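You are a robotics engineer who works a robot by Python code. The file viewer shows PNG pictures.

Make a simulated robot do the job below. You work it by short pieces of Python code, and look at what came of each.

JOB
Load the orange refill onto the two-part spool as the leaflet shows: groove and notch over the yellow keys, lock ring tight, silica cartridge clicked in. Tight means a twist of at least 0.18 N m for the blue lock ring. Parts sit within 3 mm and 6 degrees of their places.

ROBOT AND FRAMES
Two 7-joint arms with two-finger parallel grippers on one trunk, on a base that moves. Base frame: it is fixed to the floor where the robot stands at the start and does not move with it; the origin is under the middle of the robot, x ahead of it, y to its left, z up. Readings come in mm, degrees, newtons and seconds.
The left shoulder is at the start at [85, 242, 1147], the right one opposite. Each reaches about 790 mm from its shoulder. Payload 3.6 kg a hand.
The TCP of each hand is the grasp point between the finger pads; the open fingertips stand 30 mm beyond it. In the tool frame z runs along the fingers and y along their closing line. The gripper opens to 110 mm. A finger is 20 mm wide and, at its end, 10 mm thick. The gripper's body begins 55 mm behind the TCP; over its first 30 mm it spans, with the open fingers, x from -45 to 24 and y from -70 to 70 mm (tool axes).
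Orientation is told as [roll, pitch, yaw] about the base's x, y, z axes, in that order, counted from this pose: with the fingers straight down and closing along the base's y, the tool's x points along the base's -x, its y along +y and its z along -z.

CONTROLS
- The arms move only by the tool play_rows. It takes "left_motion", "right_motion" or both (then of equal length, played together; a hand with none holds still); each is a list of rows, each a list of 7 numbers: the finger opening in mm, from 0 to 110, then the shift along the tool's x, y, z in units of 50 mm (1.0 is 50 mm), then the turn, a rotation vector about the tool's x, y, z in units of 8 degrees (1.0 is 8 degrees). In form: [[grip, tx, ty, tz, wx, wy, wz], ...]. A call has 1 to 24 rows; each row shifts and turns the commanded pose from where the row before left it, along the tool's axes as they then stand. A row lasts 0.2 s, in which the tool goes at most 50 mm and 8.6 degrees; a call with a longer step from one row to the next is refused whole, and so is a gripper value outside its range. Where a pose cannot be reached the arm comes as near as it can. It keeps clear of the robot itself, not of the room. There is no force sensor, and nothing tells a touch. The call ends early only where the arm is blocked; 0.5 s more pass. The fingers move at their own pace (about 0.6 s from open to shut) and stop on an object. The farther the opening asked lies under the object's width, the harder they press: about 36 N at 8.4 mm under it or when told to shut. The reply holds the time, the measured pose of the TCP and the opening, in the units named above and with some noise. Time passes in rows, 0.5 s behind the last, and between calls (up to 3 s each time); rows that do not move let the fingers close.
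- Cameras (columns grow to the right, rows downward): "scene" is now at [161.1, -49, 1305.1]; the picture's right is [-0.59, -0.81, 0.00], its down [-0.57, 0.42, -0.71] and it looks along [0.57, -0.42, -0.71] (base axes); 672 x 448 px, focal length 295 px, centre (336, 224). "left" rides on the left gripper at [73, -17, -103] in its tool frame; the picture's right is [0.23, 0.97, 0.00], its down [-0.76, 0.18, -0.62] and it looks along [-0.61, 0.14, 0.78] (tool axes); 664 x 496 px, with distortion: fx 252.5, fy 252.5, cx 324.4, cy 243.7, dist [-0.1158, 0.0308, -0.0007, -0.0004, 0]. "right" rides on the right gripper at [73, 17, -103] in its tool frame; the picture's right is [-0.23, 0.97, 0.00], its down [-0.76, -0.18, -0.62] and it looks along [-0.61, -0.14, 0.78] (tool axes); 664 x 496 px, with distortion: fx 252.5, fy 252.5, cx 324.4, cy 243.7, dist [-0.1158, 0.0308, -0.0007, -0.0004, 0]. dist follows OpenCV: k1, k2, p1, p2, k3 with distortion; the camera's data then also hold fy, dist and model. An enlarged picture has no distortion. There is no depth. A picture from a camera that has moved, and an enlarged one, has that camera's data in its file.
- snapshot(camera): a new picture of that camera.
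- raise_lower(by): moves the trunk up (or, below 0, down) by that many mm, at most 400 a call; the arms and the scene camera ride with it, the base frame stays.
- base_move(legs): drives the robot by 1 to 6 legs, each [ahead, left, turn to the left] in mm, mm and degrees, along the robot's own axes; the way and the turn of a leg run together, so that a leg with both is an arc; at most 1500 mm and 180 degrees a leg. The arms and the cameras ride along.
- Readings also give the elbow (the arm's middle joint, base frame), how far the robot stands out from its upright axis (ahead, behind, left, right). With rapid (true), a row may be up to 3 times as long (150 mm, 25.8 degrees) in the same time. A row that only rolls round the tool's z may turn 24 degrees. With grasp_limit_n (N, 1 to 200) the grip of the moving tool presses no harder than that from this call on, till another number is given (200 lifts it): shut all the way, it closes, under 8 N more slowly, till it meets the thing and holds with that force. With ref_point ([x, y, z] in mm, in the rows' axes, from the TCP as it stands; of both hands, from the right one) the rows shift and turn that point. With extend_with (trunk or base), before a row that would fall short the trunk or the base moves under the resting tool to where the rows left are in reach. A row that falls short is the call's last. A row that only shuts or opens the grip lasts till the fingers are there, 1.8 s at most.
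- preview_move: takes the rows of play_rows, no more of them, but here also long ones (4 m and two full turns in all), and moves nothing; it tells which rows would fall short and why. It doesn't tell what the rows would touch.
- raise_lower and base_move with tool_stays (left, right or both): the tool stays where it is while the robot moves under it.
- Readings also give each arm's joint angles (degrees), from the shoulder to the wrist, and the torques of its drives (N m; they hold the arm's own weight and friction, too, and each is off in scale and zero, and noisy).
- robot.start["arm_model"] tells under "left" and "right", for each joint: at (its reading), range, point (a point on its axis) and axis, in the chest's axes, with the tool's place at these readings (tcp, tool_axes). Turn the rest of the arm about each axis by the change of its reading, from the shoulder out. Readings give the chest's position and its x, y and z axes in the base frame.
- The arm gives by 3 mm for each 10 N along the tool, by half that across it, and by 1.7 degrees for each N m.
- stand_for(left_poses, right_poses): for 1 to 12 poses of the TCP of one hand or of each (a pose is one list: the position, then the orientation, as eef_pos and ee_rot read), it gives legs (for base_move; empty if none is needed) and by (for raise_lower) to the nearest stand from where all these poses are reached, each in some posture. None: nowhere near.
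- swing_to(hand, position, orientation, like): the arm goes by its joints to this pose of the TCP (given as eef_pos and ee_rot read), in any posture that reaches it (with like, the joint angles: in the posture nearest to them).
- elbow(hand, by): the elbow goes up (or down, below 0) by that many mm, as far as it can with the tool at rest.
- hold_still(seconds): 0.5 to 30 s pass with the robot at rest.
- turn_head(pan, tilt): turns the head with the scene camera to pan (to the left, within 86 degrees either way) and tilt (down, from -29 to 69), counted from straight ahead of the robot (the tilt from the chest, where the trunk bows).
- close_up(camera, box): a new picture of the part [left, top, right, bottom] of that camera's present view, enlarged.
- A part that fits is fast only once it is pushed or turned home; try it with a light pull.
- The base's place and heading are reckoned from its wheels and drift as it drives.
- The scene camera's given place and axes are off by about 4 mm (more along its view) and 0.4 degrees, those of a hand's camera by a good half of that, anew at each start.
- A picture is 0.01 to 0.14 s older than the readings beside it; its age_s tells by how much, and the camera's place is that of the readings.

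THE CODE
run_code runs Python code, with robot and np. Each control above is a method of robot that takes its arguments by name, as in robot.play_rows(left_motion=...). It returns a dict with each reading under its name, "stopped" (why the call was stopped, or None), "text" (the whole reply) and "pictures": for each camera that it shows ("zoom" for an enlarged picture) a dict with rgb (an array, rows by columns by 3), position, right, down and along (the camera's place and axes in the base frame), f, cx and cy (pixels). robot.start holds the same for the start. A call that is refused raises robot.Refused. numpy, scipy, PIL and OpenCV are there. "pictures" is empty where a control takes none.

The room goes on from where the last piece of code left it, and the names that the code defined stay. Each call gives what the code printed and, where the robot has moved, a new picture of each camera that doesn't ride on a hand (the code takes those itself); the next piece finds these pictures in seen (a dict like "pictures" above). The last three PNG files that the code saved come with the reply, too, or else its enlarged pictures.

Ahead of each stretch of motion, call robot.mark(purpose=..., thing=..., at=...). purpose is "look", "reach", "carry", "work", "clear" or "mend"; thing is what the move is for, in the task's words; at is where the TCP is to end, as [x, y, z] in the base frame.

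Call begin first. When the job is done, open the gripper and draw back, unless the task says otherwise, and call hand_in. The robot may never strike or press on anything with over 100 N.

Request:
begin()

```text
The code runs in /workdir/runs/start0.
t: 0.0
left_eef_pos: [411.3, -29.3, 1140.0]
left_ee_rot: [0.0, 0.0, 0.1]
left_width: 110.0
left_joint angles: [135.6, 7.4, -96.6, 91.3, 158.7, -106.7, 115.3]
left_joint torques: [13.12, 2.21, 5.09, -1.54, -0.21, 0.06, -0.17]
left_elbow: [344.3, 251.6, 1325.0]
right_eef_pos: [303.3, -395.9, 1140.0]
right_ee_rot: [0.0, 0.0, 0.1]
right_width: 110.2
right_joint angles: [33.4, 138.8, -12.5, 126.6, 163.9, -92.7, 43.1]
right_joint torques: [3.78, 10.27, 3.87, -4.95, -0.09, -0.01, -0.02]
right_elbow: [20.9, -450.0, 1372.6]
trunk travel left (down, up): [-264.0, 499.0]
robot x, y, heading: [-3.4, -0.5, 0.0]
stands out: [468.0, 270.0, 311.0, 526.0]
chest position: [66.3, -1.0, 1149.0]
chest axes: [[0.9833, 0.0, -0.1822], [0.0, 1.0, 0.0002], [0.1822, -0.0002, 0.9833]]
head pan, tilt: [-36.3, 45.0]
at 0 s; pictures: scene
```

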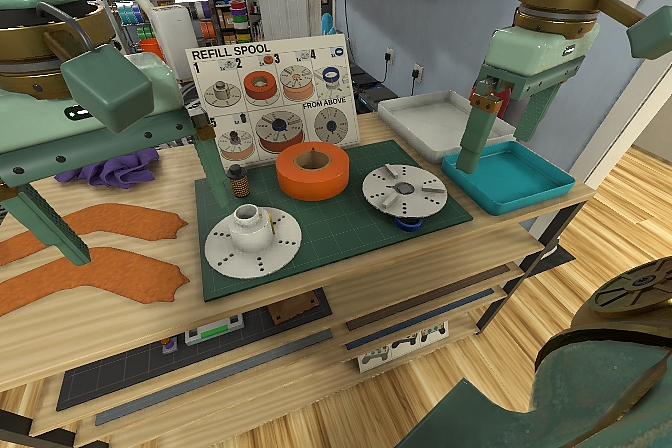

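```python
from PIL import Image
import json
def save(p,name):
    Image.fromarray(np.asarray(p['rgb']).astype(np.uint8)).save(name)
r=robot.close_up(camera='scene',box=[180,30,360,170])
z=r['pictures']['zoom']; print(z['rgb'].shape, {k:v for k,v in z.items() if k!='rgb'})
save(z,'a.png')
print(robot.start.keys())
print(json.dumps(robot.start['arm_model'])[:3000])
print({k:v for k,v in robot.start['pictures']['scene'].items() if k!='rgb'})
```

```text
(448, 672, 3) {'position': array([ 161.1,  -49. , 1305.1]), 'right': array([-5.926e-01, -8.055e-01,  1.000e-04]), 'down': array([-0.5702,  0.4194, -0.7063]), 'along': array([ 0.5689, -0.4187, -0.7079]), 'f': 943.2, 'cx': 547.2, 'cy': 620.8, 'age_s': 0.097}
dict_keys(['stopped', 'text', 't', 'left_eef_pos', 'left_ee_rot', 'left_width', 'left_joint angles', 'left_joint torques', 'left_elbow', 'right_eef_pos', 'right_ee_rot', 'right_width', 'right_joint angles', 'right_joint torques', 'right_elbow', 'trunk travel left (down, up)', 'robot x, y, heading', 'stands out', 'chest position', 'chest axes', 'head pan, tilt', 'pictures', 'arm_model'])
{"left": {"at": [135.58, 7.37, -96.59, 91.34, 158.66, -106.74, 115.28], "range": [[-66.0, 170.0], [-23.0, 147.0], [-147.0, 147.0], [2.0, 144.0], [-164.0, 164.0], [-164.0, 164.0], [-172.0, 172.0]], "point": [[19.5, 173.9, 0.2], [19.5, 241.9, 0.1], [84.4, 253.9, 66.5], [240.9, 253.2, 221.6], [275.5, 165.2, 241.7], [305.8, -28.2, 240.6], [315.9, -28.2, 186.5]], "axis": [[0.0, -1.0, 0.0002], [-0.7146, 0.0001, 0.6995], [-0.6938, -0.1283, -0.7087], [0.6996, 0.1138, -0.7055], [-0.1548, 0.9879, 0.0058], [-0.8615, 0.3692, 0.3486], [-0.1827, 0.0002, 0.9832]], "slides": [false, false, false, false, false, false, false], "tcp": [340.5, -28.3, 53.8], "tool_axes": [[-0.9832, -0.0009, -0.1827], [-0.0009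, 1.0, -0.0004], [0.1827, -0.0002, -0.9832]]}, "right": {"at": [33.38, 138.82, -12.53, 126.59, 163.86, -92.75, 43.14], "range": [[-66.0, 170.0], [-23.0, 147.0], [-147.0, 147.0], [2.0, 144.0], [-164.0, 164.0], [-164.0, 164.0], [-172.0, 172.0]], "point": [[19.4, -173.5, 0.2], [19.4, -241.5, 0.2], [-19.3, -303.1, 59.1], [-83.8, -451.6, 208.5], [10.9, -445.8, 226.9], [199.8, -394.6, 219.3], [209.8, -394.6, 165.2]], "axis": [[0.0, -1.0, 0.0002], [-0.8348, -0.0001, -0.5505], [-0.4144, -0.6582, 0.6285], [-0.1727, 0.7349, 0.6558], [0.9645, 0.2613, -0.0389], [0.6742, -0.6312, -0.3836], [0.1824, -0.0001, -0.9832]], "slides": [false, false, false, false, false, false, false], "tcp": [234.5, -394.6, 32.5], "tool_axes": [[-0.9832, -0.0013, -0.1824], [-0.0012, 1.0, -0.0003], [0.1824, -0.0001, -0.9832]]}}
{'position': array([ 161.1,  -49. , 1305.1]), 'right': array([-5.926e-01, -8.055e-01,  1.000e-04]), 'down': array([-0.5702,  0.4194, -0.7063]), 'along': array([ 0.5689, -0.4187, -0.7079]), 'f': 294.8, 'cx': 336.0, 'cy': 224.0, 'age_s': 0.097}
at 0 s; pictures: a.png
```

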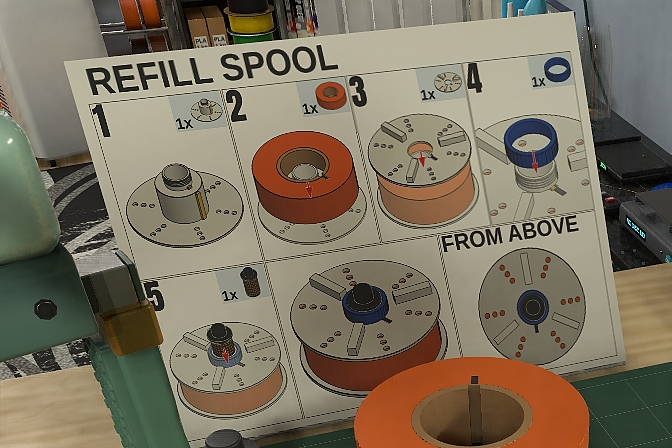

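```python
def zoom(cam,box,name=None):
    r=robot.close_up(camera=cam,box=list(box)); z=r['pictures']['zoom']
    if name: save(z,name)
    return z
z1=zoom('scene',[190,55,280,115],'a.png')
z2=zoom('scene',[270,45,360,105],'b.png')
z3=zoom('scene',[215,100,350,170],'c.png')
```

```text
at 0 s; pictures: a.png, b.png, c.png
```

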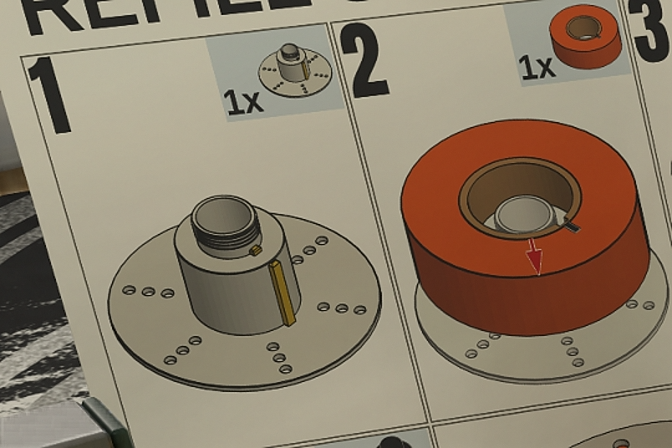

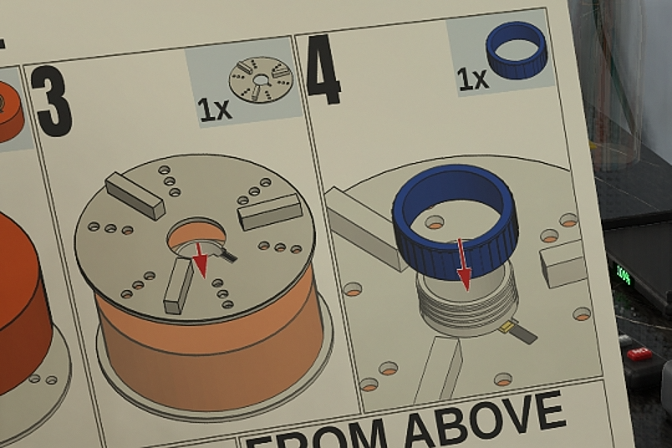

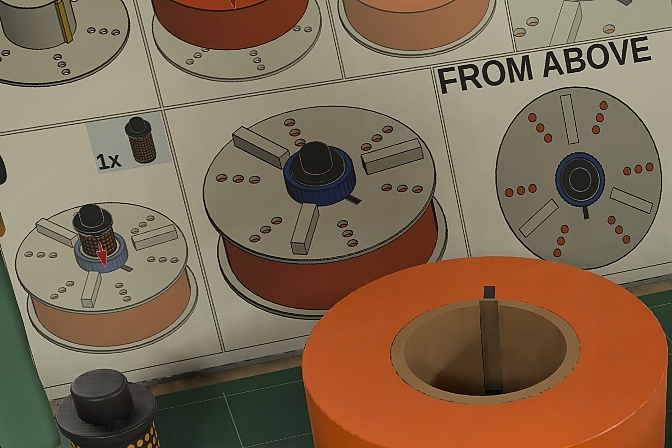

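```python
zb=zoom('scene',[195,190,315,285],'a.png')
zr=zoom('scene',[260,130,365,205],'b.png')
zt=zoom('scene',[345,155,465,240],'c.png')
```

```text
at 0 s; pictures: a.png, b.png, c.png
```

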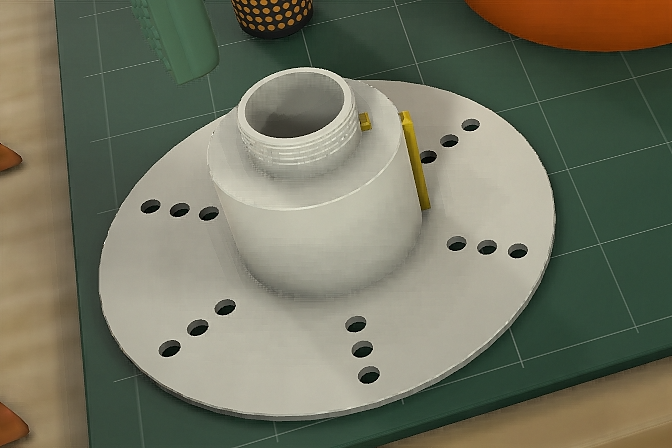

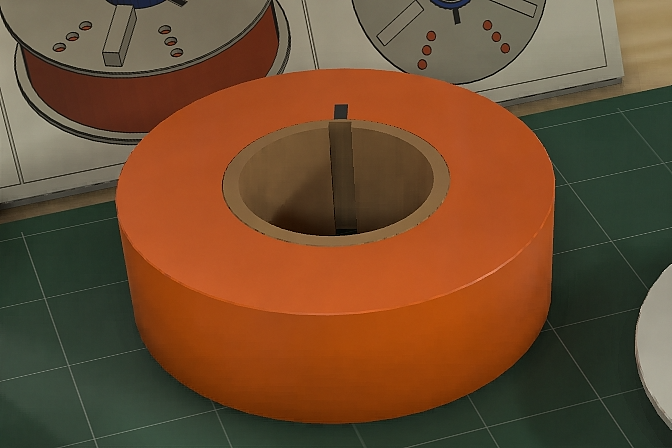

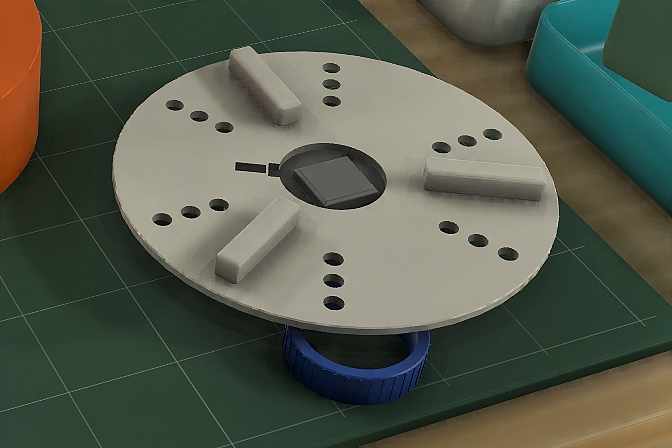

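```python
L0=robot.snapshot(camera='left')['pictures']['left']
R0=robot.snapshot(camera='right')['pictures']['right']
S0=robot.snapshot(camera='scene')['pictures']['scene']
save(L0,'a.png');save(R0,'b.png')
for p in (L0,R0): print({k:v for k,v in p.items() if k!='rgb'})
```

```text
{'position': array([ 339. ,  -46.8, 1243.2]), 'right': array([-2.272e-01,  9.738e-01,  5.000e-04]), 'down': array([0.7616, 0.1773, 0.6234]), 'along': array([ 0.607 ,  0.1421, -0.782 ]), 'f': 252.5, 'cx': 324.4, 'cy': 243.7, 'fy': 252.5, 'dist': array([-0.1158,  0.0308, -0.0007, -0.0004,  0.    ]), 'model': 'radial', 'age_s': 0.117}
{'position': array([ 229.6, -378.2, 1242.5]), 'right': array([2.245e-01, 9.745e-01, 4.000e-04]), 'down': array([ 0.7617, -0.1757,  0.6237]), 'along': array([ 0.6078, -0.1397, -0.7817]), 'f': 252.5, 'cx': 324.4, 'cy': 243.7, 'fy': 252.5, 'dist': array([-0.1158,  0.0308, -0.0007, -0.0004,  0.    ]), 'model': 'radial', 'age_s': 0.099}
at 0 s; pictures: a.png, b.png
```

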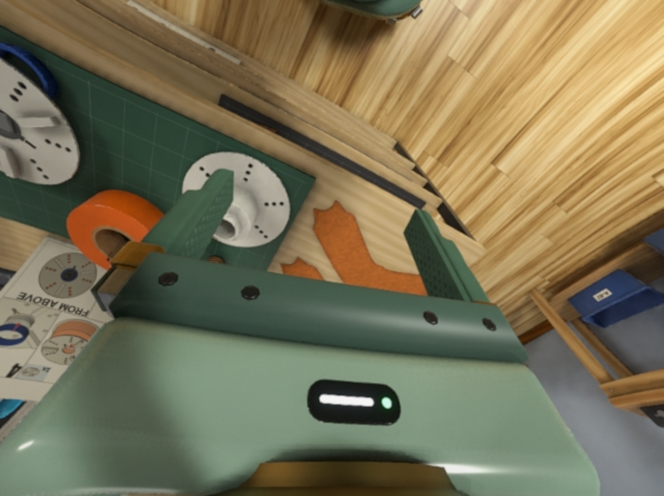

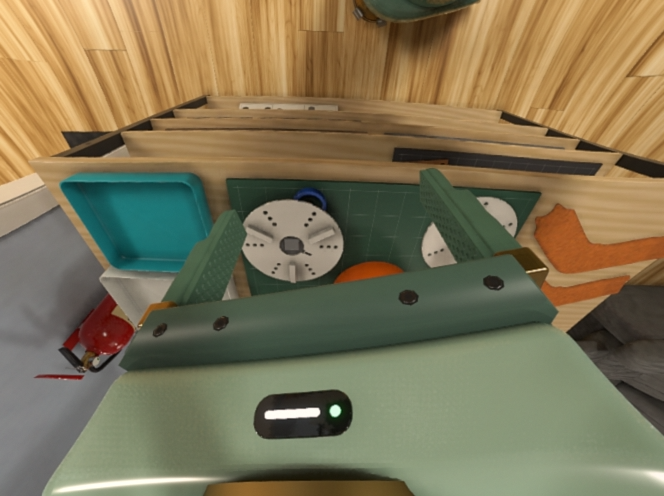

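```python
zRt=zoom('right',[230,170,360,290],'a.png')
zLb=zoom('left',[170,140,310,260],'b.png')
zLr=zoom('left',[50,170,190,290],'c.png')
for p in (zRt,zLb,zLr): print(p['rgb'].shape,{k:v for k,v in p.items() if k!='rgb'})
```

```text
(498, 664, 3) {'position': array([ 229.6, -378.2, 1242.5]), 'right': array([2.245e-01, 9.745e-01, 4.000e-04]), 'down': array([ 0.7617, -0.1757,  0.6237]), 'along': array([ 0.6078, -0.1397, -0.7817]), 'f': 1024.3, 'cx': 455.1, 'cy': 306.3, 'age_s': 0.099}
(498, 664, 3) {'position': array([ 339. ,  -46.8, 1243.2]), 'right': array([-2.272e-01,  9.738e-01,  5.000e-04]), 'down': array([0.7616, 0.1773, 0.6234]), 'along': array([ 0.607 ,  0.1421, -0.782 ]), 'f': 989.5, 'cx': 681.2, 'cy': 430.9, 'age_s': 0.117}
(498, 664, 3) {'position': array([ 339. ,  -46.8, 1243.2]), 'right': array([-2.272e-01,  9.738e-01,  5.000e-04]), 'down': array([0.7616, 0.1773, 0.6234]), 'along': array([ 0.607 ,  0.1421, -0.782 ]), 'f': 938.6, 'cx': 1159.2, 'cy': 304.6, 'age_s': 0.117}
at 0 s; pictures: a.png, b.png, c.png
```

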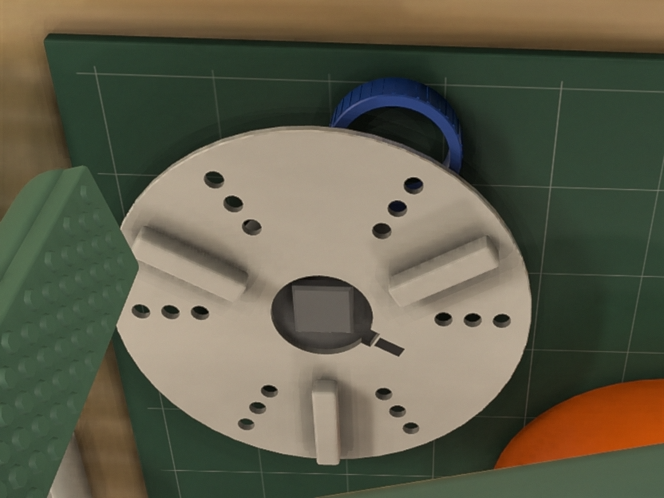

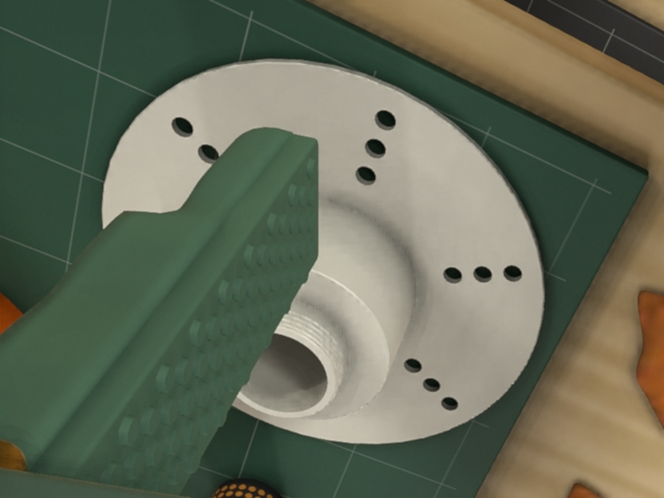

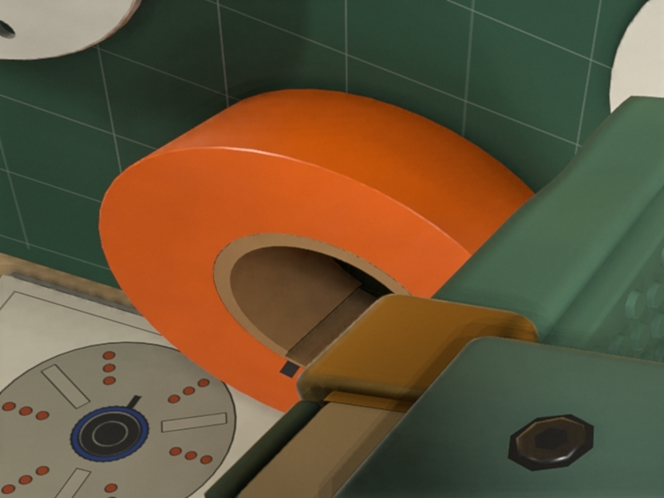

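```python
import cv2
from scipy.optimize import least_squares
from scipy.spatial.transform import Rotation as Rot
np.set_printoptions(precision=2,suppress=True,linewidth=150)
def camR(p): 
    M=np.array([p['right'],p['down'],p['along']],float)
    U,s,Vt=np.linalg.svd(M); return U@Vt
def ray(p,u,v):
    x=(u-p['cx'])/p['f']; y=(v-p['cy'])/p.get('fy',p['f'])
    if p.get('dist') is not None:
        K=np.array([[p['f'],0,p['cx']],[0,p.get('fy',p['f']),p['cy']],[0,0,1.]])
        q=cv2.undistortPointsIter(np.array([[[u,v]]],float),K,np.array(p['dist'],float),None,None,(3,100,1e-9))[0,0]; x,y=q
    d=camR(p).T@np.array([x,y,1.]); return np.array(p['position'],float),d/np.linalg.norm(d)
def proj(p,P):
    P=np.atleast_2d(np.asarray(P,float)); c=(P-np.array(p['position']))@camR(p).T
    x=c[:,0]/c[:,2]; y=c[:,1]/c[:,2]
    if p.get('dist') is not None:
        k1,k2,p1,p2,k3=p['dist']; r2=x*x+y*y; s=1+k1*r2+k2*r2**2+k3*r2**3
        x,y=x*s+2*p1*x*y+p2*(r2+2*x*x), y*s+p1*(r2+2*y*y)+2*p2*x*y
    return np.stack([p['f']*x+p['cx'],p.get('fy',p['f'])*y+p['cy']],1)
def onz(p,u,v,z):
    o,d=ray(p,u,v); return o+d*(z-o[2])/d[2]
def tri(*obs):
    A=np.zeros((3,3));b=np.zeros(3);rs=[]
    for p,u,v in obs:
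        o,d=ray(p,u,v); M=np.eye(3)-np.outer(d,d); A+=M;b+=M@o;rs.append((o,M))
    X=np.linalg.solve(A,b); return X,[round(float(np.linalg.norm(M@(X-o))),2) for o,M in rs]
# top flange holes: scene zt vs right zRt
pairs=[((334,302),(414,185)),((333,259),(381,230)),((508,254),(213,179)),((449,227),(251,226)),((492,134),(141,311)),((441,147),(199,312)),((330,67),(246,424)),((174,104),(411,428)),((162,219),(502,320)),((217,205),(443,319))]
for a,b in pairs: print(tri((zt,*a),(zRt,*b)))
print('base')
pairs=[((369,375),(385,119)),((355,324),(366,175)),((169,348),(513,272)),((225,307),(453,274)),((150,206),(449,403)),((208,213),(413,365)),((517,251),(182,126))]
for a,b in pairs: print(tri((zb,*a),(zLb,*b)))
print('refill mark',tri((zr,341,111),(zLr,289,368)))
print('mat corner', tri((S0,204,301),(zLb,648,174)), tri((S0,473,219),(zRt,47,37)))
```

```text
(array([ 450.69, -446.84,  870.84]), [0.13, 0.13])
(array([ 470.59, -466.93,  869.73]), [0.21, 0.21])
(array([ 428.91, -529.12,  870.03]), [0.11, 0.11])
(array([ 454.88, -521.37,  871.01]), [0.14, 0.14])
(array([ 487.39, -586.97,  872.35]), [0.01, 0.01])
(array([ 495.11, -561.56,  871.29]), [0.29, 0.29])
(array([ 569.29, -565.57,  872.11]), [0.67, 0.67])
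(array([ 591.53, -484.46,  871.72]), [0.78, 0.78])
(array([ 532.41, -425.08,  870.58]), [0.5, 0.5])
(array([ 526.57, -452.21,  869.21]), [0.42, 0.42])
base
(array([ 517.88, -133.08,  841.49]), [1.94, 1.94])
(array([ 544.27, -139.79,  842.65]), [2.07, 2.07])
(array([572.58, -71.93, 849.62]), [1.95, 1.95])
(array([581.38, -98.72, 847.25]), [2.17, 2.17])
(array([652.31, -93.8 , 851.43]), [2.17, 2.17])
(array([ 635.16, -113.18,  849.04]), [2.36, 2.36])
(array([ 541.89, -216.74,  838.76]), [2.13, 2.13])
refill mark (array([ 770.5 , -419.65,  879.18]), [3.45, 3.45])
mat corner (array([515.19, -21.19, 844.13]), [1.17, 1.17]) (array([ 363.98, -582.72,  841.01]), [0.64, 0.64])
at 0 s; pictures: none, as the robot has not moved
```

```python
def big(p,box,scale,name,grid=True):
    im=Image.fromarray(np.asarray(p['rgb']).astype(np.uint8)).crop(box)
    im=im.resize((int(im.width*scale),int(im.height*scale)),Image.BICUBIC); im.save(name)
zc=zoom('scene',[205,155,280,205],'a.png')
zh=zoom('scene',[215,195,305,255],'b.png')
zring=zoom('scene',[370,190,445,240],'c.png')
for p in (zc,zh,zring): print(p['f'],p['cx'],p['cy'])
```

```text
2641.1 1173.8 618.2
2200.9 903.5 216.5
2641.1 -304.6 304.6
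at 0 s; pictures: a.png, b.png, c.png
```

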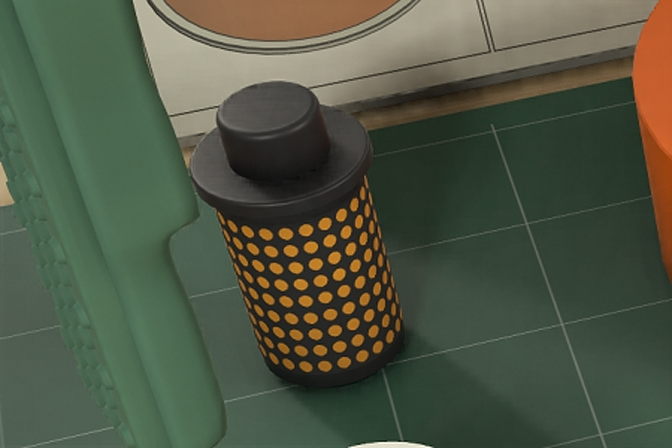

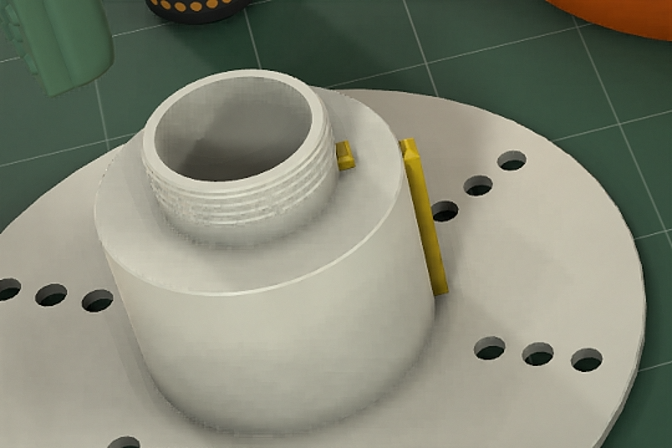

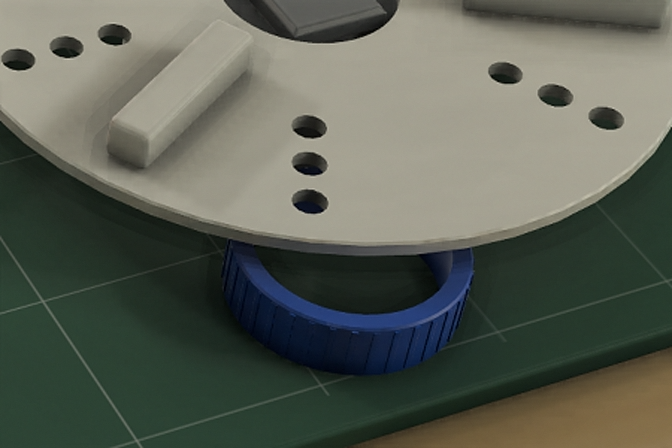

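```python
def ortho(p,z,xr,yr,s=1.0):
    # image: up = +x, right = -y
    xs=np.arange(xr[1],xr[0],-1/s); ys=np.arange(yr[1],yr[0],-1/s)
    X,Y=np.meshgrid(xs,ys,indexing='ij')
    uv=proj(p,np.stack([X.ravel(),Y.ravel(),np.full(X.size,z)],1)).reshape(X.shape+(2,)).astype(np.float32)
    return cv2.remap(np.ascontiguousarray(p['rgb']).astype(np.uint8),uv[...,0],uv[...,1],cv2.INTER_CUBIC)
zSa=zoom('scene',[185,130,485,330])
zRa=zoom('right',[220,150,550,320])
zLa=zoom('left',[0,20,330,270])
for n,p in zip('abc',(zSa,zRa,zLa)):
    Image.fromarray(ortho(p,840,(330,850),(-750,0),1.4)).save(n+'.png')
```

```text
at 0 s; pictures: a.png, b.png, c.png
```

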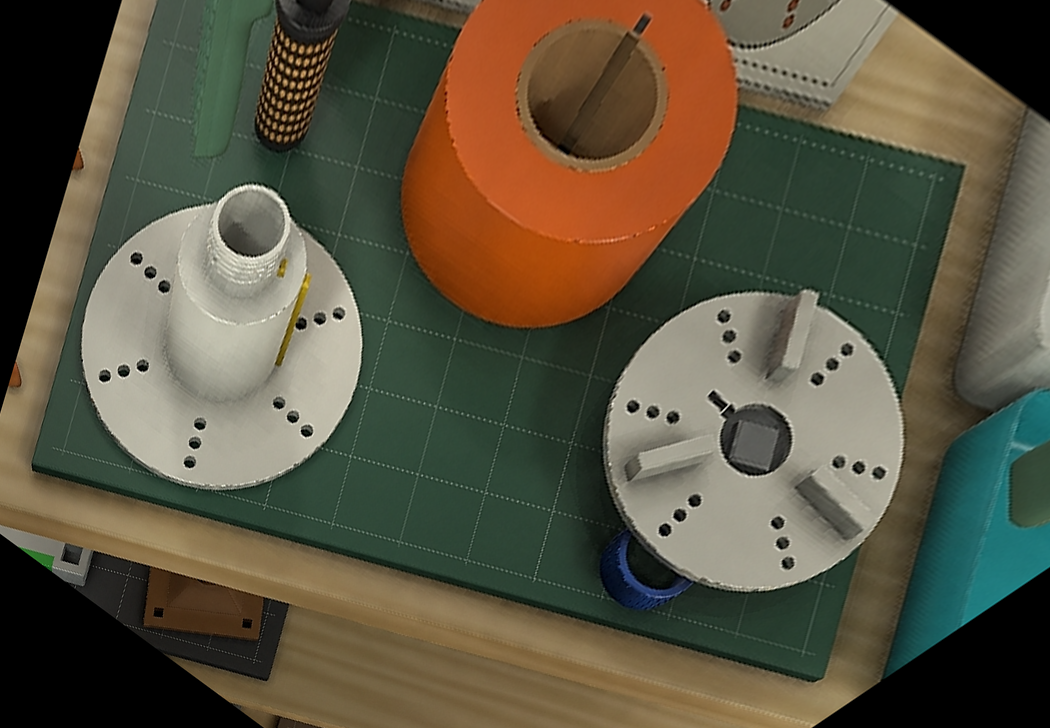

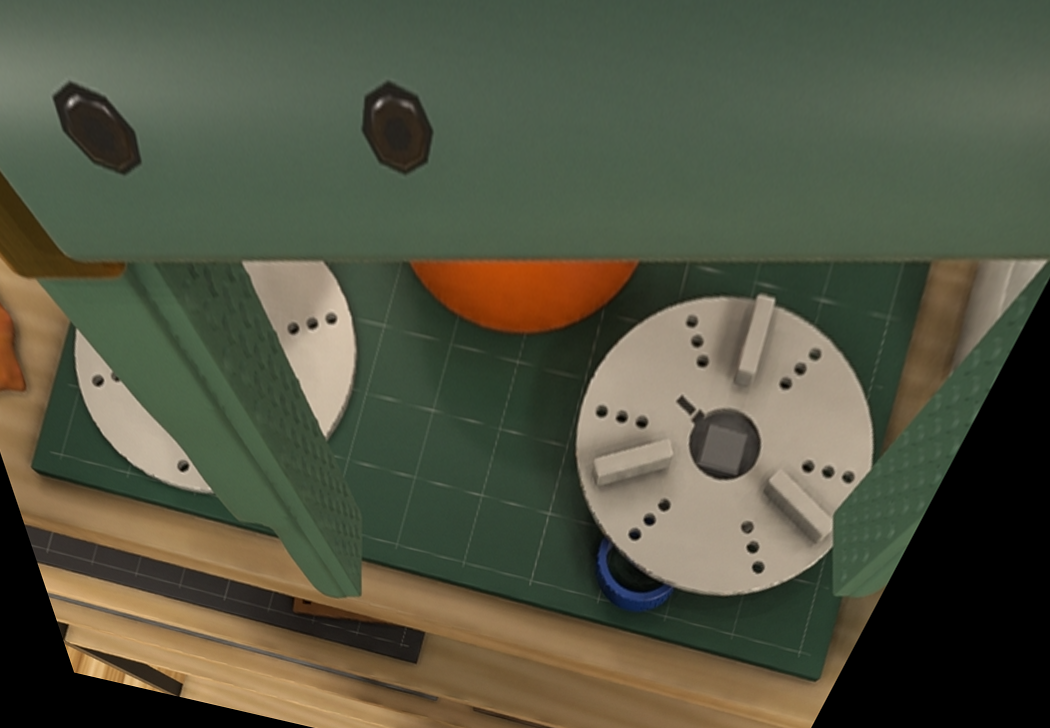

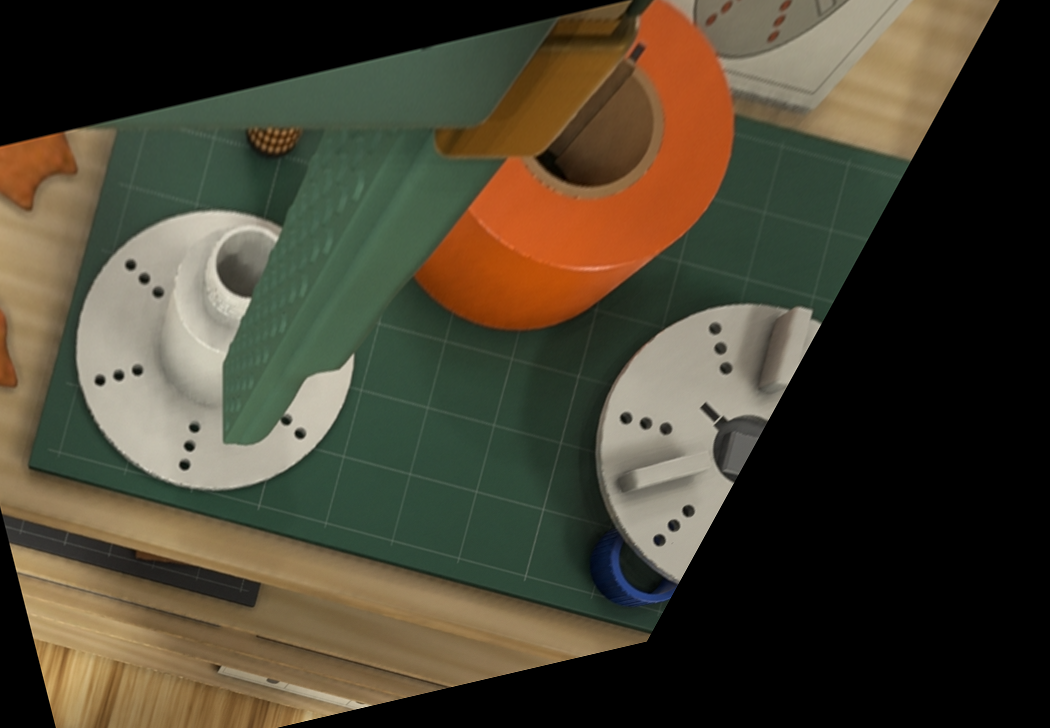

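```python
def circ_res(p,pts,c,r,z):
    return np.array([np.hypot(*(onz(p,u,v,z)[:2]-c))-r for u,v in pts])
def fitc(p,pts,z):
    P=np.array([onz(p,u,v,z)[:2] for u,v in pts])
    s=least_squares(lambda x:np.hypot(*(P-x[:2]).T)-x[2],[*P.mean(0),30]); return s.x,np.abs(s.fun).max()
Z0=839
top=[(117,195),(335,69),(555,180),(320,314),(200,290),(490,272),(180,105),(480,97)]
bot=[(335,423),(200,392),(470,392),(140,335),(540,333)]
core=[(222,187),(450,180),(335,246),(300,121)]
bore=[(238,187),(433,180),(335,236),(300,130)]
s=least_squares(lambda x:np.r_[circ_res(zr,top,x[:2],x[2],x[3]),circ_res(zr,bot,x[:2],x[2],Z0)],[700,-380,85,900]);print('refill',s.x,s.fun)
zt_=s.x[3]
print(fitc(zr,core,zt_),fitc(zr,bore,zt_), onz(zr,341,111,zt_))
fl=[(100,270),(140,160),(420,85),(554,215),(500,325),(300,414),(150,375)]
print('base flange',fitc(zb,fl,Z0+4))
holes=[(369,375),(169,348),(150,206),(470,125),(517,251)]
print('holes',fitc(zb,holes,Z0+4))
c=fitc(zb,holes,Z0+4)[0][:2]
sh=[(95,210),(225,294),(403,170),(330,262),(350,98),(130,265)]
s=least_squares(lambda x:circ_res(zh,sh,x[2:],x[0],x[1]),[40,900,*c]) ; print('shoulder free',s.x)
s=least_squares(lambda x:circ_res(zh,sh,c,x[0],x[1]),[40,900]) ; print('shoulder',s.x,s.fun)
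nk=[(143,145),(245,69),(326,115),(230,190)]
s=least_squares(lambda x:circ_res(zh,nk,c,x[0],x[1]),[24,920]) ; print('neck',s.x,s.fun)
nki=[(155,140),(245,77),(313,118),(228,181)]
s=least_squares(lambda x:circ_res(zh,nki,c,x[0],x[1]),[24,920]) ; print('neck in',s.x,s.fun)
print('key base',onz(zh,441,294,Z0+4)-np.r_[c,0])
rb=[(365,374),(260,345),(455,330),(300,364)]
rt=[(232,250),(360,332),(474,260),(280,312),(440,312)]
s=least_squares(lambda x:np.r_[circ_res(zring,rt,x[:2],x[2],x[3]),circ_res(zring,rb,x[:2],x[2],Z0)],[440,-450,28,858]);print('ring',s.x,s.fun)
cb=[(330,387),(275,372),(400,345),(370,377)]
print('cart bottom',fitc(zc,cb,Z0))
```

```text
refill [ 708.99 -378.67   91.92  894.25] [-0.88 -0.35  0.32  0.75 -0.66  0.    2.29 -1.54  0.29 -0.79  0.05 -0.13  0.64]
(array([ 709.9 , -379.47,   48.48]), np.float64(0.6614415855037805)) (array([ 709.99, -379.22,   41.52]), np.float64(0.5915330864204265)) [ 753.71 -410.65  894.25]
base flange (array([ 602.97, -156.69,  100.46]), np.float64(4.433556823035602))
holes (array([ 600.49, -157.16,   85.96]), np.float64(0.28389626219662034))
shoulder free [   0.  1305.1  161.1  -49. ]
shoulder [ 39.54 898.63] [-0.01  0.57  0.71 -0.2   0.02 -1.08]
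neck [ 23.18 918.41] [-0.54  0.12  0.45 -0.03]
neck in [ 19.93 918.49] [-0.32  0.04  0.38 -0.09]
key base [-14.76 -39.8  843.  ]
ring [ 444.68 -458.08   29.79  853.6 ] [-0.69 -0.13  0.46  0.95 -0.77 -0.22  0.33  0.19 -0.11]
cart bottom (array([ 759.65, -200.28,   17.91]), np.float64(0.26630927367941837))
at 0 s; pictures: none, as the robot has not moved
```

```python
R_DOWN=np.diag([-1.,1,-1])
def Rtool(rpy): return Rot.from_euler('xyz',rpy,degrees=True).as_matrix()@R_DOWN
def rpy_of(R): return Rot.from_matrix(R@R_DOWN.T).as_euler('xyz',degrees=True)
AM=robot.start['arm_model']
def fk_chest(h,q):
    m=AM[h]; R=np.eye(3); t=np.zeros(3); pts=[]
    for i in range(7):
        a=np.array(m['axis'][i]);a/=np.linalg.norm(a); p=np.array(m['point'][i])
        pts.append(R@p+t)
        Ri=Rot.from_rotvec(a*np.radians(q[i]-m['at'][i])).as_matrix()
        t=t+R@(p-Ri@p); R=R@Ri
    return R@np.array(m['tcp'])+t, R@np.array(m['tool_axes']).T, np.array(pts)
def fk(h,q,cp,cA):
    p,R,pts=fk_chest(h,q); C=np.array(cA).T
    return C@p+cp, C@R, pts@C.T+cp
st=robot.start
for h in ('left','right'):
    p,R,pts=fk(h,st[h+'_joint angles'],np.array(st['chest position']),st['chest axes']); print(p,rpy_of(R)); print(pts)
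H=np.array([600.5,-157.2]); C_ref=np.array([709.5,-379])
def dirv(a): return np.array([np.cos(np.radians(a)),np.sin(np.radians(a))])
rp=[[*(C_ref+66*dirv(-125)),905,0,0,-35],[*(H+66*dirv(-200)),990,0,0,-110],[*(H+66*dirv(-200)),920,0,0,-110],[480,-470,905,0,0,45],[*H,945,0,0,0],[445,-458,872,0,0,0]]
lp=[[760,-200,930,0,0,-30],[*H,1020,0,0,-30],[*H,950,0,0,-30]]
print(robot.stand_for(left_poses=lp,right_poses=rp))
print(robot.stand_for(right_poses=rp))
print(robot.stand_for(right_poses=rp+lp))
```

```text
[ 411.06  -29.3  1140.12] [-0.07  0.    0.16]
[[  85.51  172.9  1145.68]
 [  85.49  240.9  1145.59]
 [ 161.38  252.94 1199.09]
 [ 343.49  252.32 1323.14]
 [ 381.26  164.37 1336.65]
 [ 411.07  -29.01 1330.12]
 [ 411.12  -29.06 1275.09]]
[ 302.92 -395.24 1138.24] [ 0.08 -0.07  0.11]
[[  85.41 -174.5  1145.63]
 [  85.41 -242.5  1145.61]
 [  58.08 -304.14 1210.54]
 [  21.84 -452.71 1369.12]
 [ 118.3  -446.86 1370.01]
 [ 302.66 -395.53 1328.24]
 [ 302.68 -395.45 1273.23]]
{'stopped': None, 'text': 'legs: [[225.0, -150.0, 0.0], [0.0, 0.0, -15.0]]\nby: 100.0', 'legs': [[225.0, -150.0, 0.0], [0.0, 0.0, -15.0]], 'by': 100.0, 'pictures': {}}
{'stopped': None, 'text': 'legs: [[150.0, 0.0, 0.0]]\nby: -100.0', 'legs': [[150.0, 0.0, 0.0]], 'by': -100.0, 'pictures': {}}
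{'stopped': None, 'text': 'legs: [[225.0, 0.0, 0.0]]\nby: 0.0', 'legs': [[225.0, 0.0, 0.0]], 'by': 0.0, 'pictures': {}}
at 0 s; pictures: scene
```

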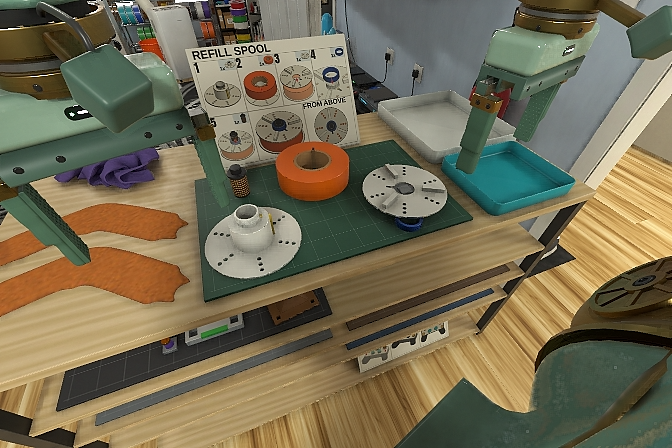

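```python
za=zoom('right',[250,0,560,200],'a.png')
zb2=zoom('left',[250,0,520,200],'b.png')
for z in (0,100,200,300):
    print(z,onz(R0,410,21,z),onz(R0,365,18,z),onz(L0,385,19,z),onz(L0,415,15,z))
print('table edge',onz(R0,40,160,836),onz(R0,400,172,836),onz(R0,640,180,836),onz(S0,0,388,836),onz(S0,596,196,836))
print('lowest shelf', [onz(R0,206,96,z) for z in (0,100,200,300)],[onz(R0,490,108,z) for z in (0,100,200,300)])
```

```text
0 [189.76 -25.75   0.  ] [ 145.21 -196.96    0.  ] [166.59 155.33   0.  ] [125.15 263.88   0.  ]
100 [192.97 -54.12 100.  ] [ 152.   -211.55  100.  ] [180.46 139.07 100.  ] [142.35 238.89 100.  ]
200 [196.17 -82.48 200.  ] [ 158.8  -226.13  200.  ] [194.33 122.81 200.  ] [159.56 213.9  200.  ]
300 [ 199.38 -110.85  300.  ] [ 165.59 -240.72  300.  ] [208.19 106.55 300.  ] [176.76 188.91 300.  ]
table edge [ 247.03 -901.01  836.  ] [ 422.23 -290.    836.  ] [530.63 164.49 836.  ] [556.13 263.2  836.  ] [ 234.61 -904.86  836.  ]
lowest shelf [array([ 253.36, -926.59,    0.  ]), array([ 251.45, -882.46,  100.  ]), array([ 249.53, -838.32,  200.  ]), array([ 247.62, -794.18,  300.  ])] [array([582.63, 332.25,   0.  ]), array([554.22, 275.07, 100.  ]), array([525.81, 217.89, 200.  ]), array([497.39, 160.71, 300.  ])]
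at 0 s; pictures: a.png, b.png
```

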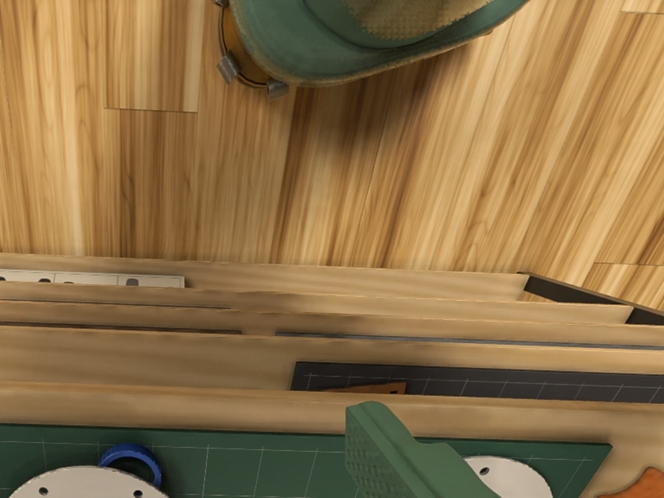

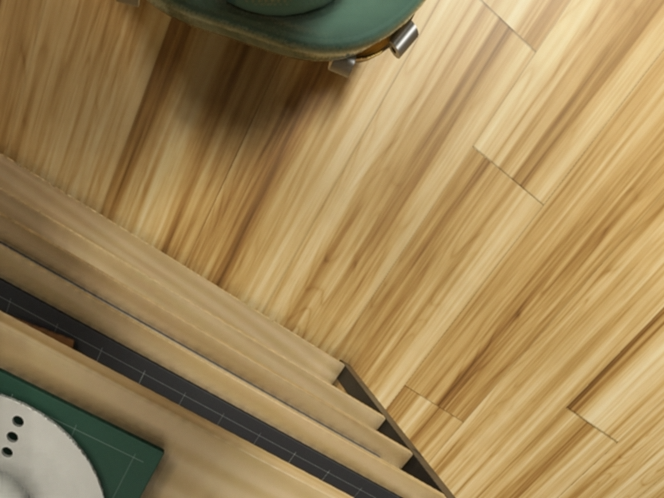

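```python
def Rz(a): return Rot.from_euler('z',a,degrees=True).as_matrix()
n_=dirv(-15); l_=dirv(75)
cp0=np.array(st['chest position'])-np.array([-3.4,-0.5,0]); cA0=np.array(st['chest axes'])
def chest_at(x,y,hd,dz=0): return Rz(hd)@cp0+np.array([x,y,dz]), (Rz(hd)@cA0.T).T
def ik(h,P,R,q0,cp,cA,wmid=0.02):
    rg=np.array(AM[h]['range']); mid=rg.mean(1); half=(rg[:,1]-rg[:,0])/2
    def f(q):
        p,Rr,_=fk(h,q,cp,cA)
        return np.r_[p-P,Rot.from_matrix(Rr@R.T).as_rotvec()*300,0.5*((q-mid)/half)**5,0.003*(q-q0)]
    s=least_squares(f,np.clip(q0,rg[:,0]+.01,rg[:,1]-.01),bounds=(rg[:,0],rg[:,1]),max_nfev=60)
    return s.x,np.linalg.norm(s.fun[:6])
def sweep(h,P,y0,cp,cA,q0):
    q,e=ik(h,np.array(P,float),Rtool([0,0,y0]),q0,cp,cA)
    out=[];
    for sg in (-1,1):
        qq=q.copy(); y=y0
        while abs(y-y0)<300:
            q2,e2=ik(h,np.array(P,float),Rtool([0,0,y+sg*15]),qq,cp,cA)
            if e2>1: break
            qq=q2;y+=sg*15
        out.append(y)
    return q,round(e,1),out
import time
t0=time.time()
b=180*n_-110*l_; print(b)
cp,cA=chest_at(*b,-15)
qR=np.array(st['right_joint angles']); qL=np.array(st['left_joint angles'])
for nm,P in [('refill',[*(C_ref+66*dirv(-160)),908]),('refillput',[*(H+66*dirv(125)),980]),('flange',[480,-535,903]),('hub',[*H,935]),('ring',[445,-458,872])]:
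    print(nm,sweep('right',P,60,cp,cA,qR))
for nm,P in [('cart',[760,-200,940]),('hub',[*H,1020])]:
    print(nm,sweep('left',P,-45,cp,cA,qL))
print(time.time()-t0)
```

```text
[ 145.4  -152.84]
refill (array([-66.  , 147.  ,  65.29,  98.8 , 120.65, -78.37,   9.27]), np.float64(53.7), [60, 60])
refillput (array([-66.  , 147.  ,  82.49, 126.77, 117.39, -73.85,  38.78]), np.float64(219.1), [60, 60])
flange (array([-42.09, 130.23,  31.8 , 122.61, 114.4 , -64.39,   0.99]), np.float64(0.0), [-120, 240])
hub (array([-66.  , 147.  ,  75.7 , 121.74, 113.81, -71.19,  32.14]), np.float64(193.1), [60, 60])
ring (array([-52.15, 136.88,  38.55, 133.15, 100.09, -62.75,  25.2 ]), np.float64(0.0), [-90, 255])
cart (array([  98.35,   18.15,  -89.32,   66.91,  122.89, -108.41,   53.51]), np.float64(0.0), [-285, 90])
hub (array([ 115.44,   33.69,  -95.41,  113.1 ,  136.42, -106.52,   82.41]), np.float64(0.0), [-330, 90])
22.01642155647278
at 0 s; pictures: none, as the robot has not moved
```

```python
_A={h:(np.array([np.array(a)/np.linalg.norm(a) for a in AM[h]['axis']]),np.array(AM[h]['point']),np.array(AM[h]['at']),np.array(AM[h]['tcp']),np.array(AM[h]['tool_axes']).T,np.array(AM[h]['range'])) for h in AM}
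def rod(a,t):
    K=np.array([[0,-a[2],a[1]],[a[2],0,-a[0]],[-a[1],a[0],0]]); return np.eye(3)+np.sin(t)*K+(1-np.cos(t))*K@K
def fkj(h,q,cp,cA):
    ax,pt,at,tcp,TA,rg=_A[h]; R=np.array(cA).T.copy(); t=np.array(cp,float); P=[];W=[]
    for i in range(7):
        P.append(R@pt[i]+t); W.append(R@ax[i])
        Ri=rod(ax[i],np.radians(q[i]-at[i])); t=t+R@(pt[i]-Ri@pt[i]); R=R@Ri
    p=R@tcp+t; P=np.array(P);W=np.array(W)
    return p,R@TA,P,np.vstack([np.cross(W,p-P).T,300*W.T])*np.pi/180
def ik(h,Pt,Rt,q0,cp,cA,it=60,k=1.0):
    rg=_A[h][5]; mid=rg.mean(1); half=(rg[:,1]-rg[:,0])/2; q=np.array(q0,float)
    for i in range(it):
        p,R,P,J=fkj(h,q,cp,cA)
        e=np.r_[Pt-p,300*cv2.Rodrigues(Rt@R.T)[0].ravel()]
        g=-k*8*((q-mid)/half)**5*(i<it-8)
        act=np.ones(7)
        for _ in range(3):
            Ja=J*act; Ji=Ja.T@np.linalg.inv(Ja@Ja.T+0.05*np.eye(6))
            dq=Ji@e+act*(g-Ji@Ja@g)
            hit=((q>=rg[:,1]-1e-6)&(dq>0))|((q<=rg[:,0]+1e-6)&(dq<0))
            if not hit.any(): break
            act[hit]=0
        m=np.abs(dq).max()
        if m>15: dq*=15/m
        q=np.clip(q+dq,rg[:,0],rg[:,1])
    return q,np.linalg.norm(e),P[3]
rng=np.random.default_rng(0)
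def allik(h,P,yaw,cp,cA,n=25):
    rg=_A[h][5]; out=[]
    for i in range(n):
        q,e,el=ik(h,np.array(P,float),Rtool([0,0,yaw]),rng.uniform(rg[:,0],rg[:,1]),cp,cA)
        if e<1 and not any(np.abs(q-o[0]).max()<25 for o in out): out.append((q,el))
    return out
t0=time.time()
for nm,P,y in [('refill',[*(C_ref+66*dirv(-160)),908],110),('refillput',[*(H+66*dirv(125)),980],35),('flange',[480,-535,903],106),('hub',[*H,935],60),('ring',[445,-458,872],60)]:
    print(nm)
    for q,el in allik('right',P,y,cp,cA): print('  ',q.round(0),el.round(0))
print(time.time()-t0)
```

```text
refill
   [  99.   25.  -97.   85. -121.   99.   85.] [ 427. -586. 1135.]
   [  90.   25.  -83.   85.  117. -112.  -29.] [ 423. -585. 1095.]
refillput
   [  89.  -17.  -74.   79. -156.  135.  172.] [ 475. -369. 1096.]
   [ 105.  -15.  -90.   79.  130. -109.   79.] [ 480. -380. 1171.]
   [ 118.  -16. -103.   79.  -96.   91. -166.] [ 468. -370. 1229.]
   [ 77. -22. -63.  79. 164. 164. 143.] [ 459. -344. 1048.]
flange
   [  97.   64.  -96.  123.  114. -100.  -32.] [ 253. -711. 1132.]
   [  73.   63.  -68.  123.  116. -115.  -26.] [ 247. -706. 1079.]
   [-45. 128.  36. 123. 114. -68. -43.] [ 283. -685. 1243.]
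   [-41. 131.  30. 123. -99.  63. 100.] [ 290. -674. 1261.]
   [ 104.   64. -104.  123. -124.   95.   89.] [ 256. -710. 1147.]
hub
   [ 100.   -8.  -94.   79. -123.  105.  159.] [ 482. -421. 1142.]
   [ 100.   -8.  -93.   79.  123. -105.   45.] [ 482. -421. 1142.]
   [ 69. -16. -58.  79. 153. 164. 105.] [ 447. -373. 1007.]
ring
   [ -57.  133.   45.  133. -117.   69.  168.] [ 324. -673. 1214.]
   [-51. 138.  37. 133. 100. -61.  25.] [ 335. -658. 1240.]
   [  87.   57.  -93.  133.  106. -102.   33.] [ 285. -697. 1098.]
   [  79.   57.  -85.  133. -141.  107.  146.] [ 279. -695. 1078.]
6.670813322067261
at 0 s; pictures: none, as the robot has not moved
```

```python
LOG=[]
def pose_of(r,h): return np.array(r[h+'_eef_pos'],float),Rtool(r[h+'_ee_rot'])
CMD={h:pose_of(st,h) for h in ('left','right')}
GRIP={'left':110.,'right':110.}
def rows_from(h,poses,grips):
    p,R=CMD[h]; rows=[]
    for (p2,R2),g in zip(poses,grips):
        d=R.T@(p2-p)/50; w=Rot.from_matrix(R.T@R2).as_rotvec(degrees=True)/8
        rows.append([float(g),*map(float,d),*map(float,w)]); p,R=p2,R2
    return rows
def ease(n,a=0.3):
    # trapezoid speed profile, cumulative 0..1 at the n row ends
    t=(np.arange(n)+.5)/n; v=np.minimum(1,np.minimum(t,1-t)/a+0.15); return np.cumsum(v)/v.sum()
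def show(r,h='right'):
    print('t',r['t'],'stopped',r['stopped'],'|',h,r[h+'_eef_pos'],r[h+'_ee_rot'],'w',r[h+'_width'],'\n  q',r[h+'_joint angles'],'tau',r[h+'_joint torques'],'elbow',r[h+'_elbow'])
def play(h,poses,grips=None,**kw):
    if grips is None: grips=[GRIP[h]]*len(poses)
    if np.isscalar(grips): grips=[grips]*len(poses)
    rows=rows_from(h,poses,grips)
    r=robot.play_rows(**{h+'_motion':rows},**kw)
    CMD[h]=poses[-1]; GRIP[h]=grips[-1]; LOG.append(r); show(r,h); return r
def line(h,p2,R2=None,n=8,start=None):
    p,R=start or CMD[h]; R2=R if R2 is None else R2; w=Rot.from_matrix(R2@R.T).as_rotvec()
    return [(p+(np.array(p2,float)-p)*s,Rot.from_rotvec(w*s).as_matrix()@R) for s in ease(n)]
robot.mark(purpose='clear',thing='left hand out of the way of the spool',at=[370,170,1110])
r=play('left',line('left',[370,170,1110],n=7))
print(r['text'])
robot.mark(purpose='reach',thing='orange refill',at=[453,-396,1140])
r=robot.base_move(legs=[[150,0,0]]); print(r['text'])
```

```text
t 1.9 stopped None | left [369.4, 170.2, 1112.3] [-0.1, 0.0, 0.0] w 110.0 
  q [138.0, 45.8, -99.8, 124.7, 156.3, -109.4, 111.9] tau [10.3, -2.98, 4.49, -1.39, -0.24, 0.12, -0.17] elbow [277.1, 448.8, 1288.7]
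t: 1.9
left_eef_pos: [369.4, 170.2, 1112.3]
left_ee_rot: [-0.1, 0.0, 0.0]
left_width: 110.0
left_joint angles: [138.0, 45.8, -99.8, 124.7, 156.3, -109.4, 111.9]
left_joint torques: [10.3, -2.98, 4.49, -1.39, -0.24, 0.12, -0.17]
left_elbow: [277.1, 448.8, 1288.7]
right_eef_pos: [303.1, -396.1, 1140.3]
right_ee_rot: [0.1, 0.0, 0.1]
right_width: 110.2
right_joint angles: [33.6, 139.0, -12.5, 126.4, 164.3, -93.0, 43.0]
right_joint torques: [2.99, 10.96, 3.9, -4.8, -0.14, 0.06, 0.01]
right_elbow: [20.8, -447.9, 1371.8]
left joints allow a turn about the tool's z of: [300.0, -90.0]
trunk travel left (down, up): [-264.0, 499.0]
robot x, y, heading: [-3.4, -0.5, 0.0]
stands out: [425.0, 270.0, 511.0, 525.0]
chest position: [66.0, 0.3, 1149.5]
chest axes: [[0.983, 0.0, -0.1834], [0.0, 1.0, 0.0002], [0.1834, -0.0002, 0.983]]
head pan, tilt: [-36.3, 45.0]
t: 4.0
left_eef_pos: [517.2, 170.6, 1110.3]
left_ee_rot: [0.0, 0.1, 0.1]
left_width: 110.0
left_joint angles: [138.0, 45.7, -99.8, 124.6, 156.4, -109.5, 112.0]
left_joint torques: [10.77, -2.61, 4.83, -1.13, -0.15, 0.1, -0.18]
left_elbow: [428.9, 446.9, 1288.1]
right_eef_pos: [451.7, -395.2, 1138.4]
right_ee_rot: [0.0, 0.1, 0.1]
right_width: 110.2
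right_joint angles: [33.6, 139.0, -12.5, 126.4, 164.3, -93.1, 43.0]
right_joint torques: [3.86, 10.49, 3.89, -4.92, -0.08, -0.02, -0.03]
right_elbow: [168.6, -449.3, 1371.2]
trunk travel left (down, up): [-262.0, 501.0]
robot x, y, heading: [148.4, 1.1, -0.2]
stands out: [426.0, 288.0, 511.0, 525.0]
chest position: [215.2, -0.0, 1147.8]
chest axes: [[0.9828, 0.0003, -0.1845], [-0.0003, 1.0, 0.0001], [0.1845, 0.0, 0.9828]]
head pan, tilt: [-36.3, 45.0]
at 4 s; pictures: scene
```

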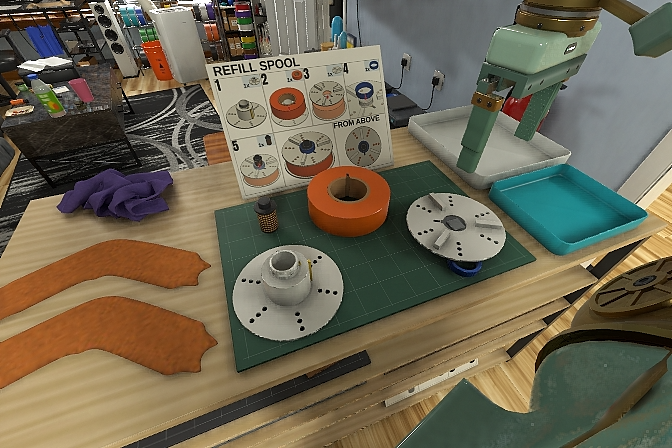

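```python
def look_at(cam,P,half,name=None,ref=None):
    # enlarged picture around world point P (half = half width in px of the plain picture)
    s=ref or robot.snapshot(camera=cam)['pictures'][cam]
    q=dict(s); 
    u,v=proj(q,P)[0]; h2=half*(448/672 if cam=='scene' else 0.75)
    Wd,Ht=(672,448) if cam=='scene' else (664,496)
    box=[max(0,u-half),max(0,v-h2),min(Wd,u+half),min(Ht,v+h2)]
    return zoom(cam,[float(round(b)) for b in box],name)
S1=robot.snapshot(camera='scene')['pictures']['scene']
s_hub=look_at('scene',[600,-157,865],78,'a.png',S1)
s_ref=look_at('scene',[709,-379,868],60,'b.png',S1)
s_fl=look_at('scene',[500,-495,862],72,'c.png',S1)
s_cart=look_at('scene',[760,-200,880],56,None,S1)
s_all=zoom('scene',[205,150,545,380])
for p in (S1,s_hub,s_ref,s_fl): print(p['position'],p['along'],p['right'])
```

```text
[ 310.7  -48.9 1303.5] [ 0.57 -0.42 -0.71] [-0.59 -0.81  0.  ]
[ 310.7  -48.9 1303.5] [ 0.57 -0.42 -0.71] [-0.59 -0.81  0.  ]
[ 310.7  -48.9 1303.5] [ 0.57 -0.42 -0.71] [-0.59 -0.81  0.  ]
[ 310.7  -48.9 1303.5] [ 0.57 -0.42 -0.71] [-0.59 -0.81  0.  ]
at 4 s; pictures: a.png, b.png, c.png
```

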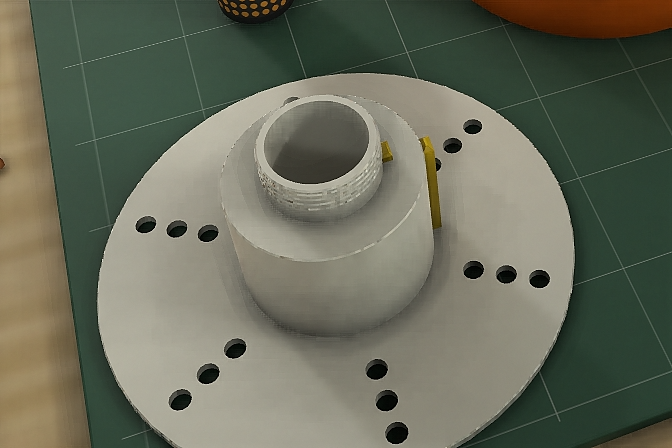

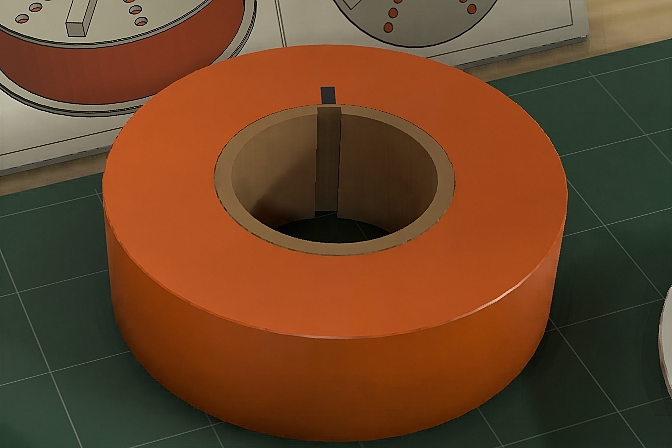

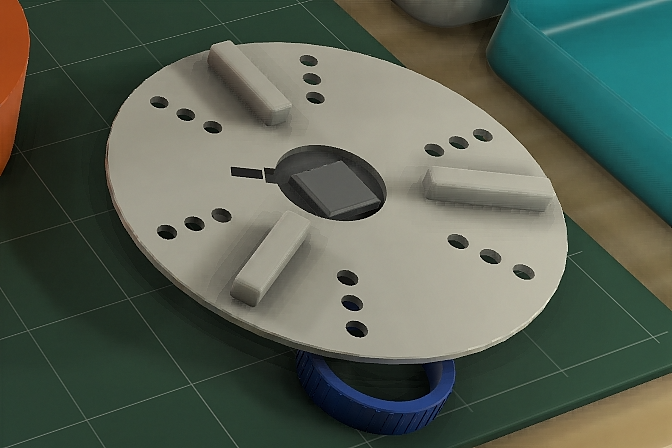

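```python
L1=robot.snapshot(camera='left')['pictures']['left']
R1=robot.snapshot(camera='right')['pictures']['right']
save(L1,'a.png');save(R1,'b.png');save(s_cart,'c.png')
for i in range(4):
    p=robot.snapshot(camera='right'); print(p['pictures']['right']['position'],p['pictures']['right']['along'],p.get('right_eef_pos'),p.get('t'))
print(p.keys())
```

```text
[ 378.  -378.1 1242.5] [ 0.61 -0.14 -0.78] None None
[ 378.  -378.1 1242.5] [ 0.61 -0.14 -0.78] None None
[ 378.  -378.1 1242.5] [ 0.61 -0.14 -0.78] None None
[ 378.  -378.1 1242.5] [ 0.61 -0.14 -0.78] None None
dict_keys(['stopped', 'text', 'taken', 'pictures'])
at 4 s; pictures: a.png, b.png, c.png
```

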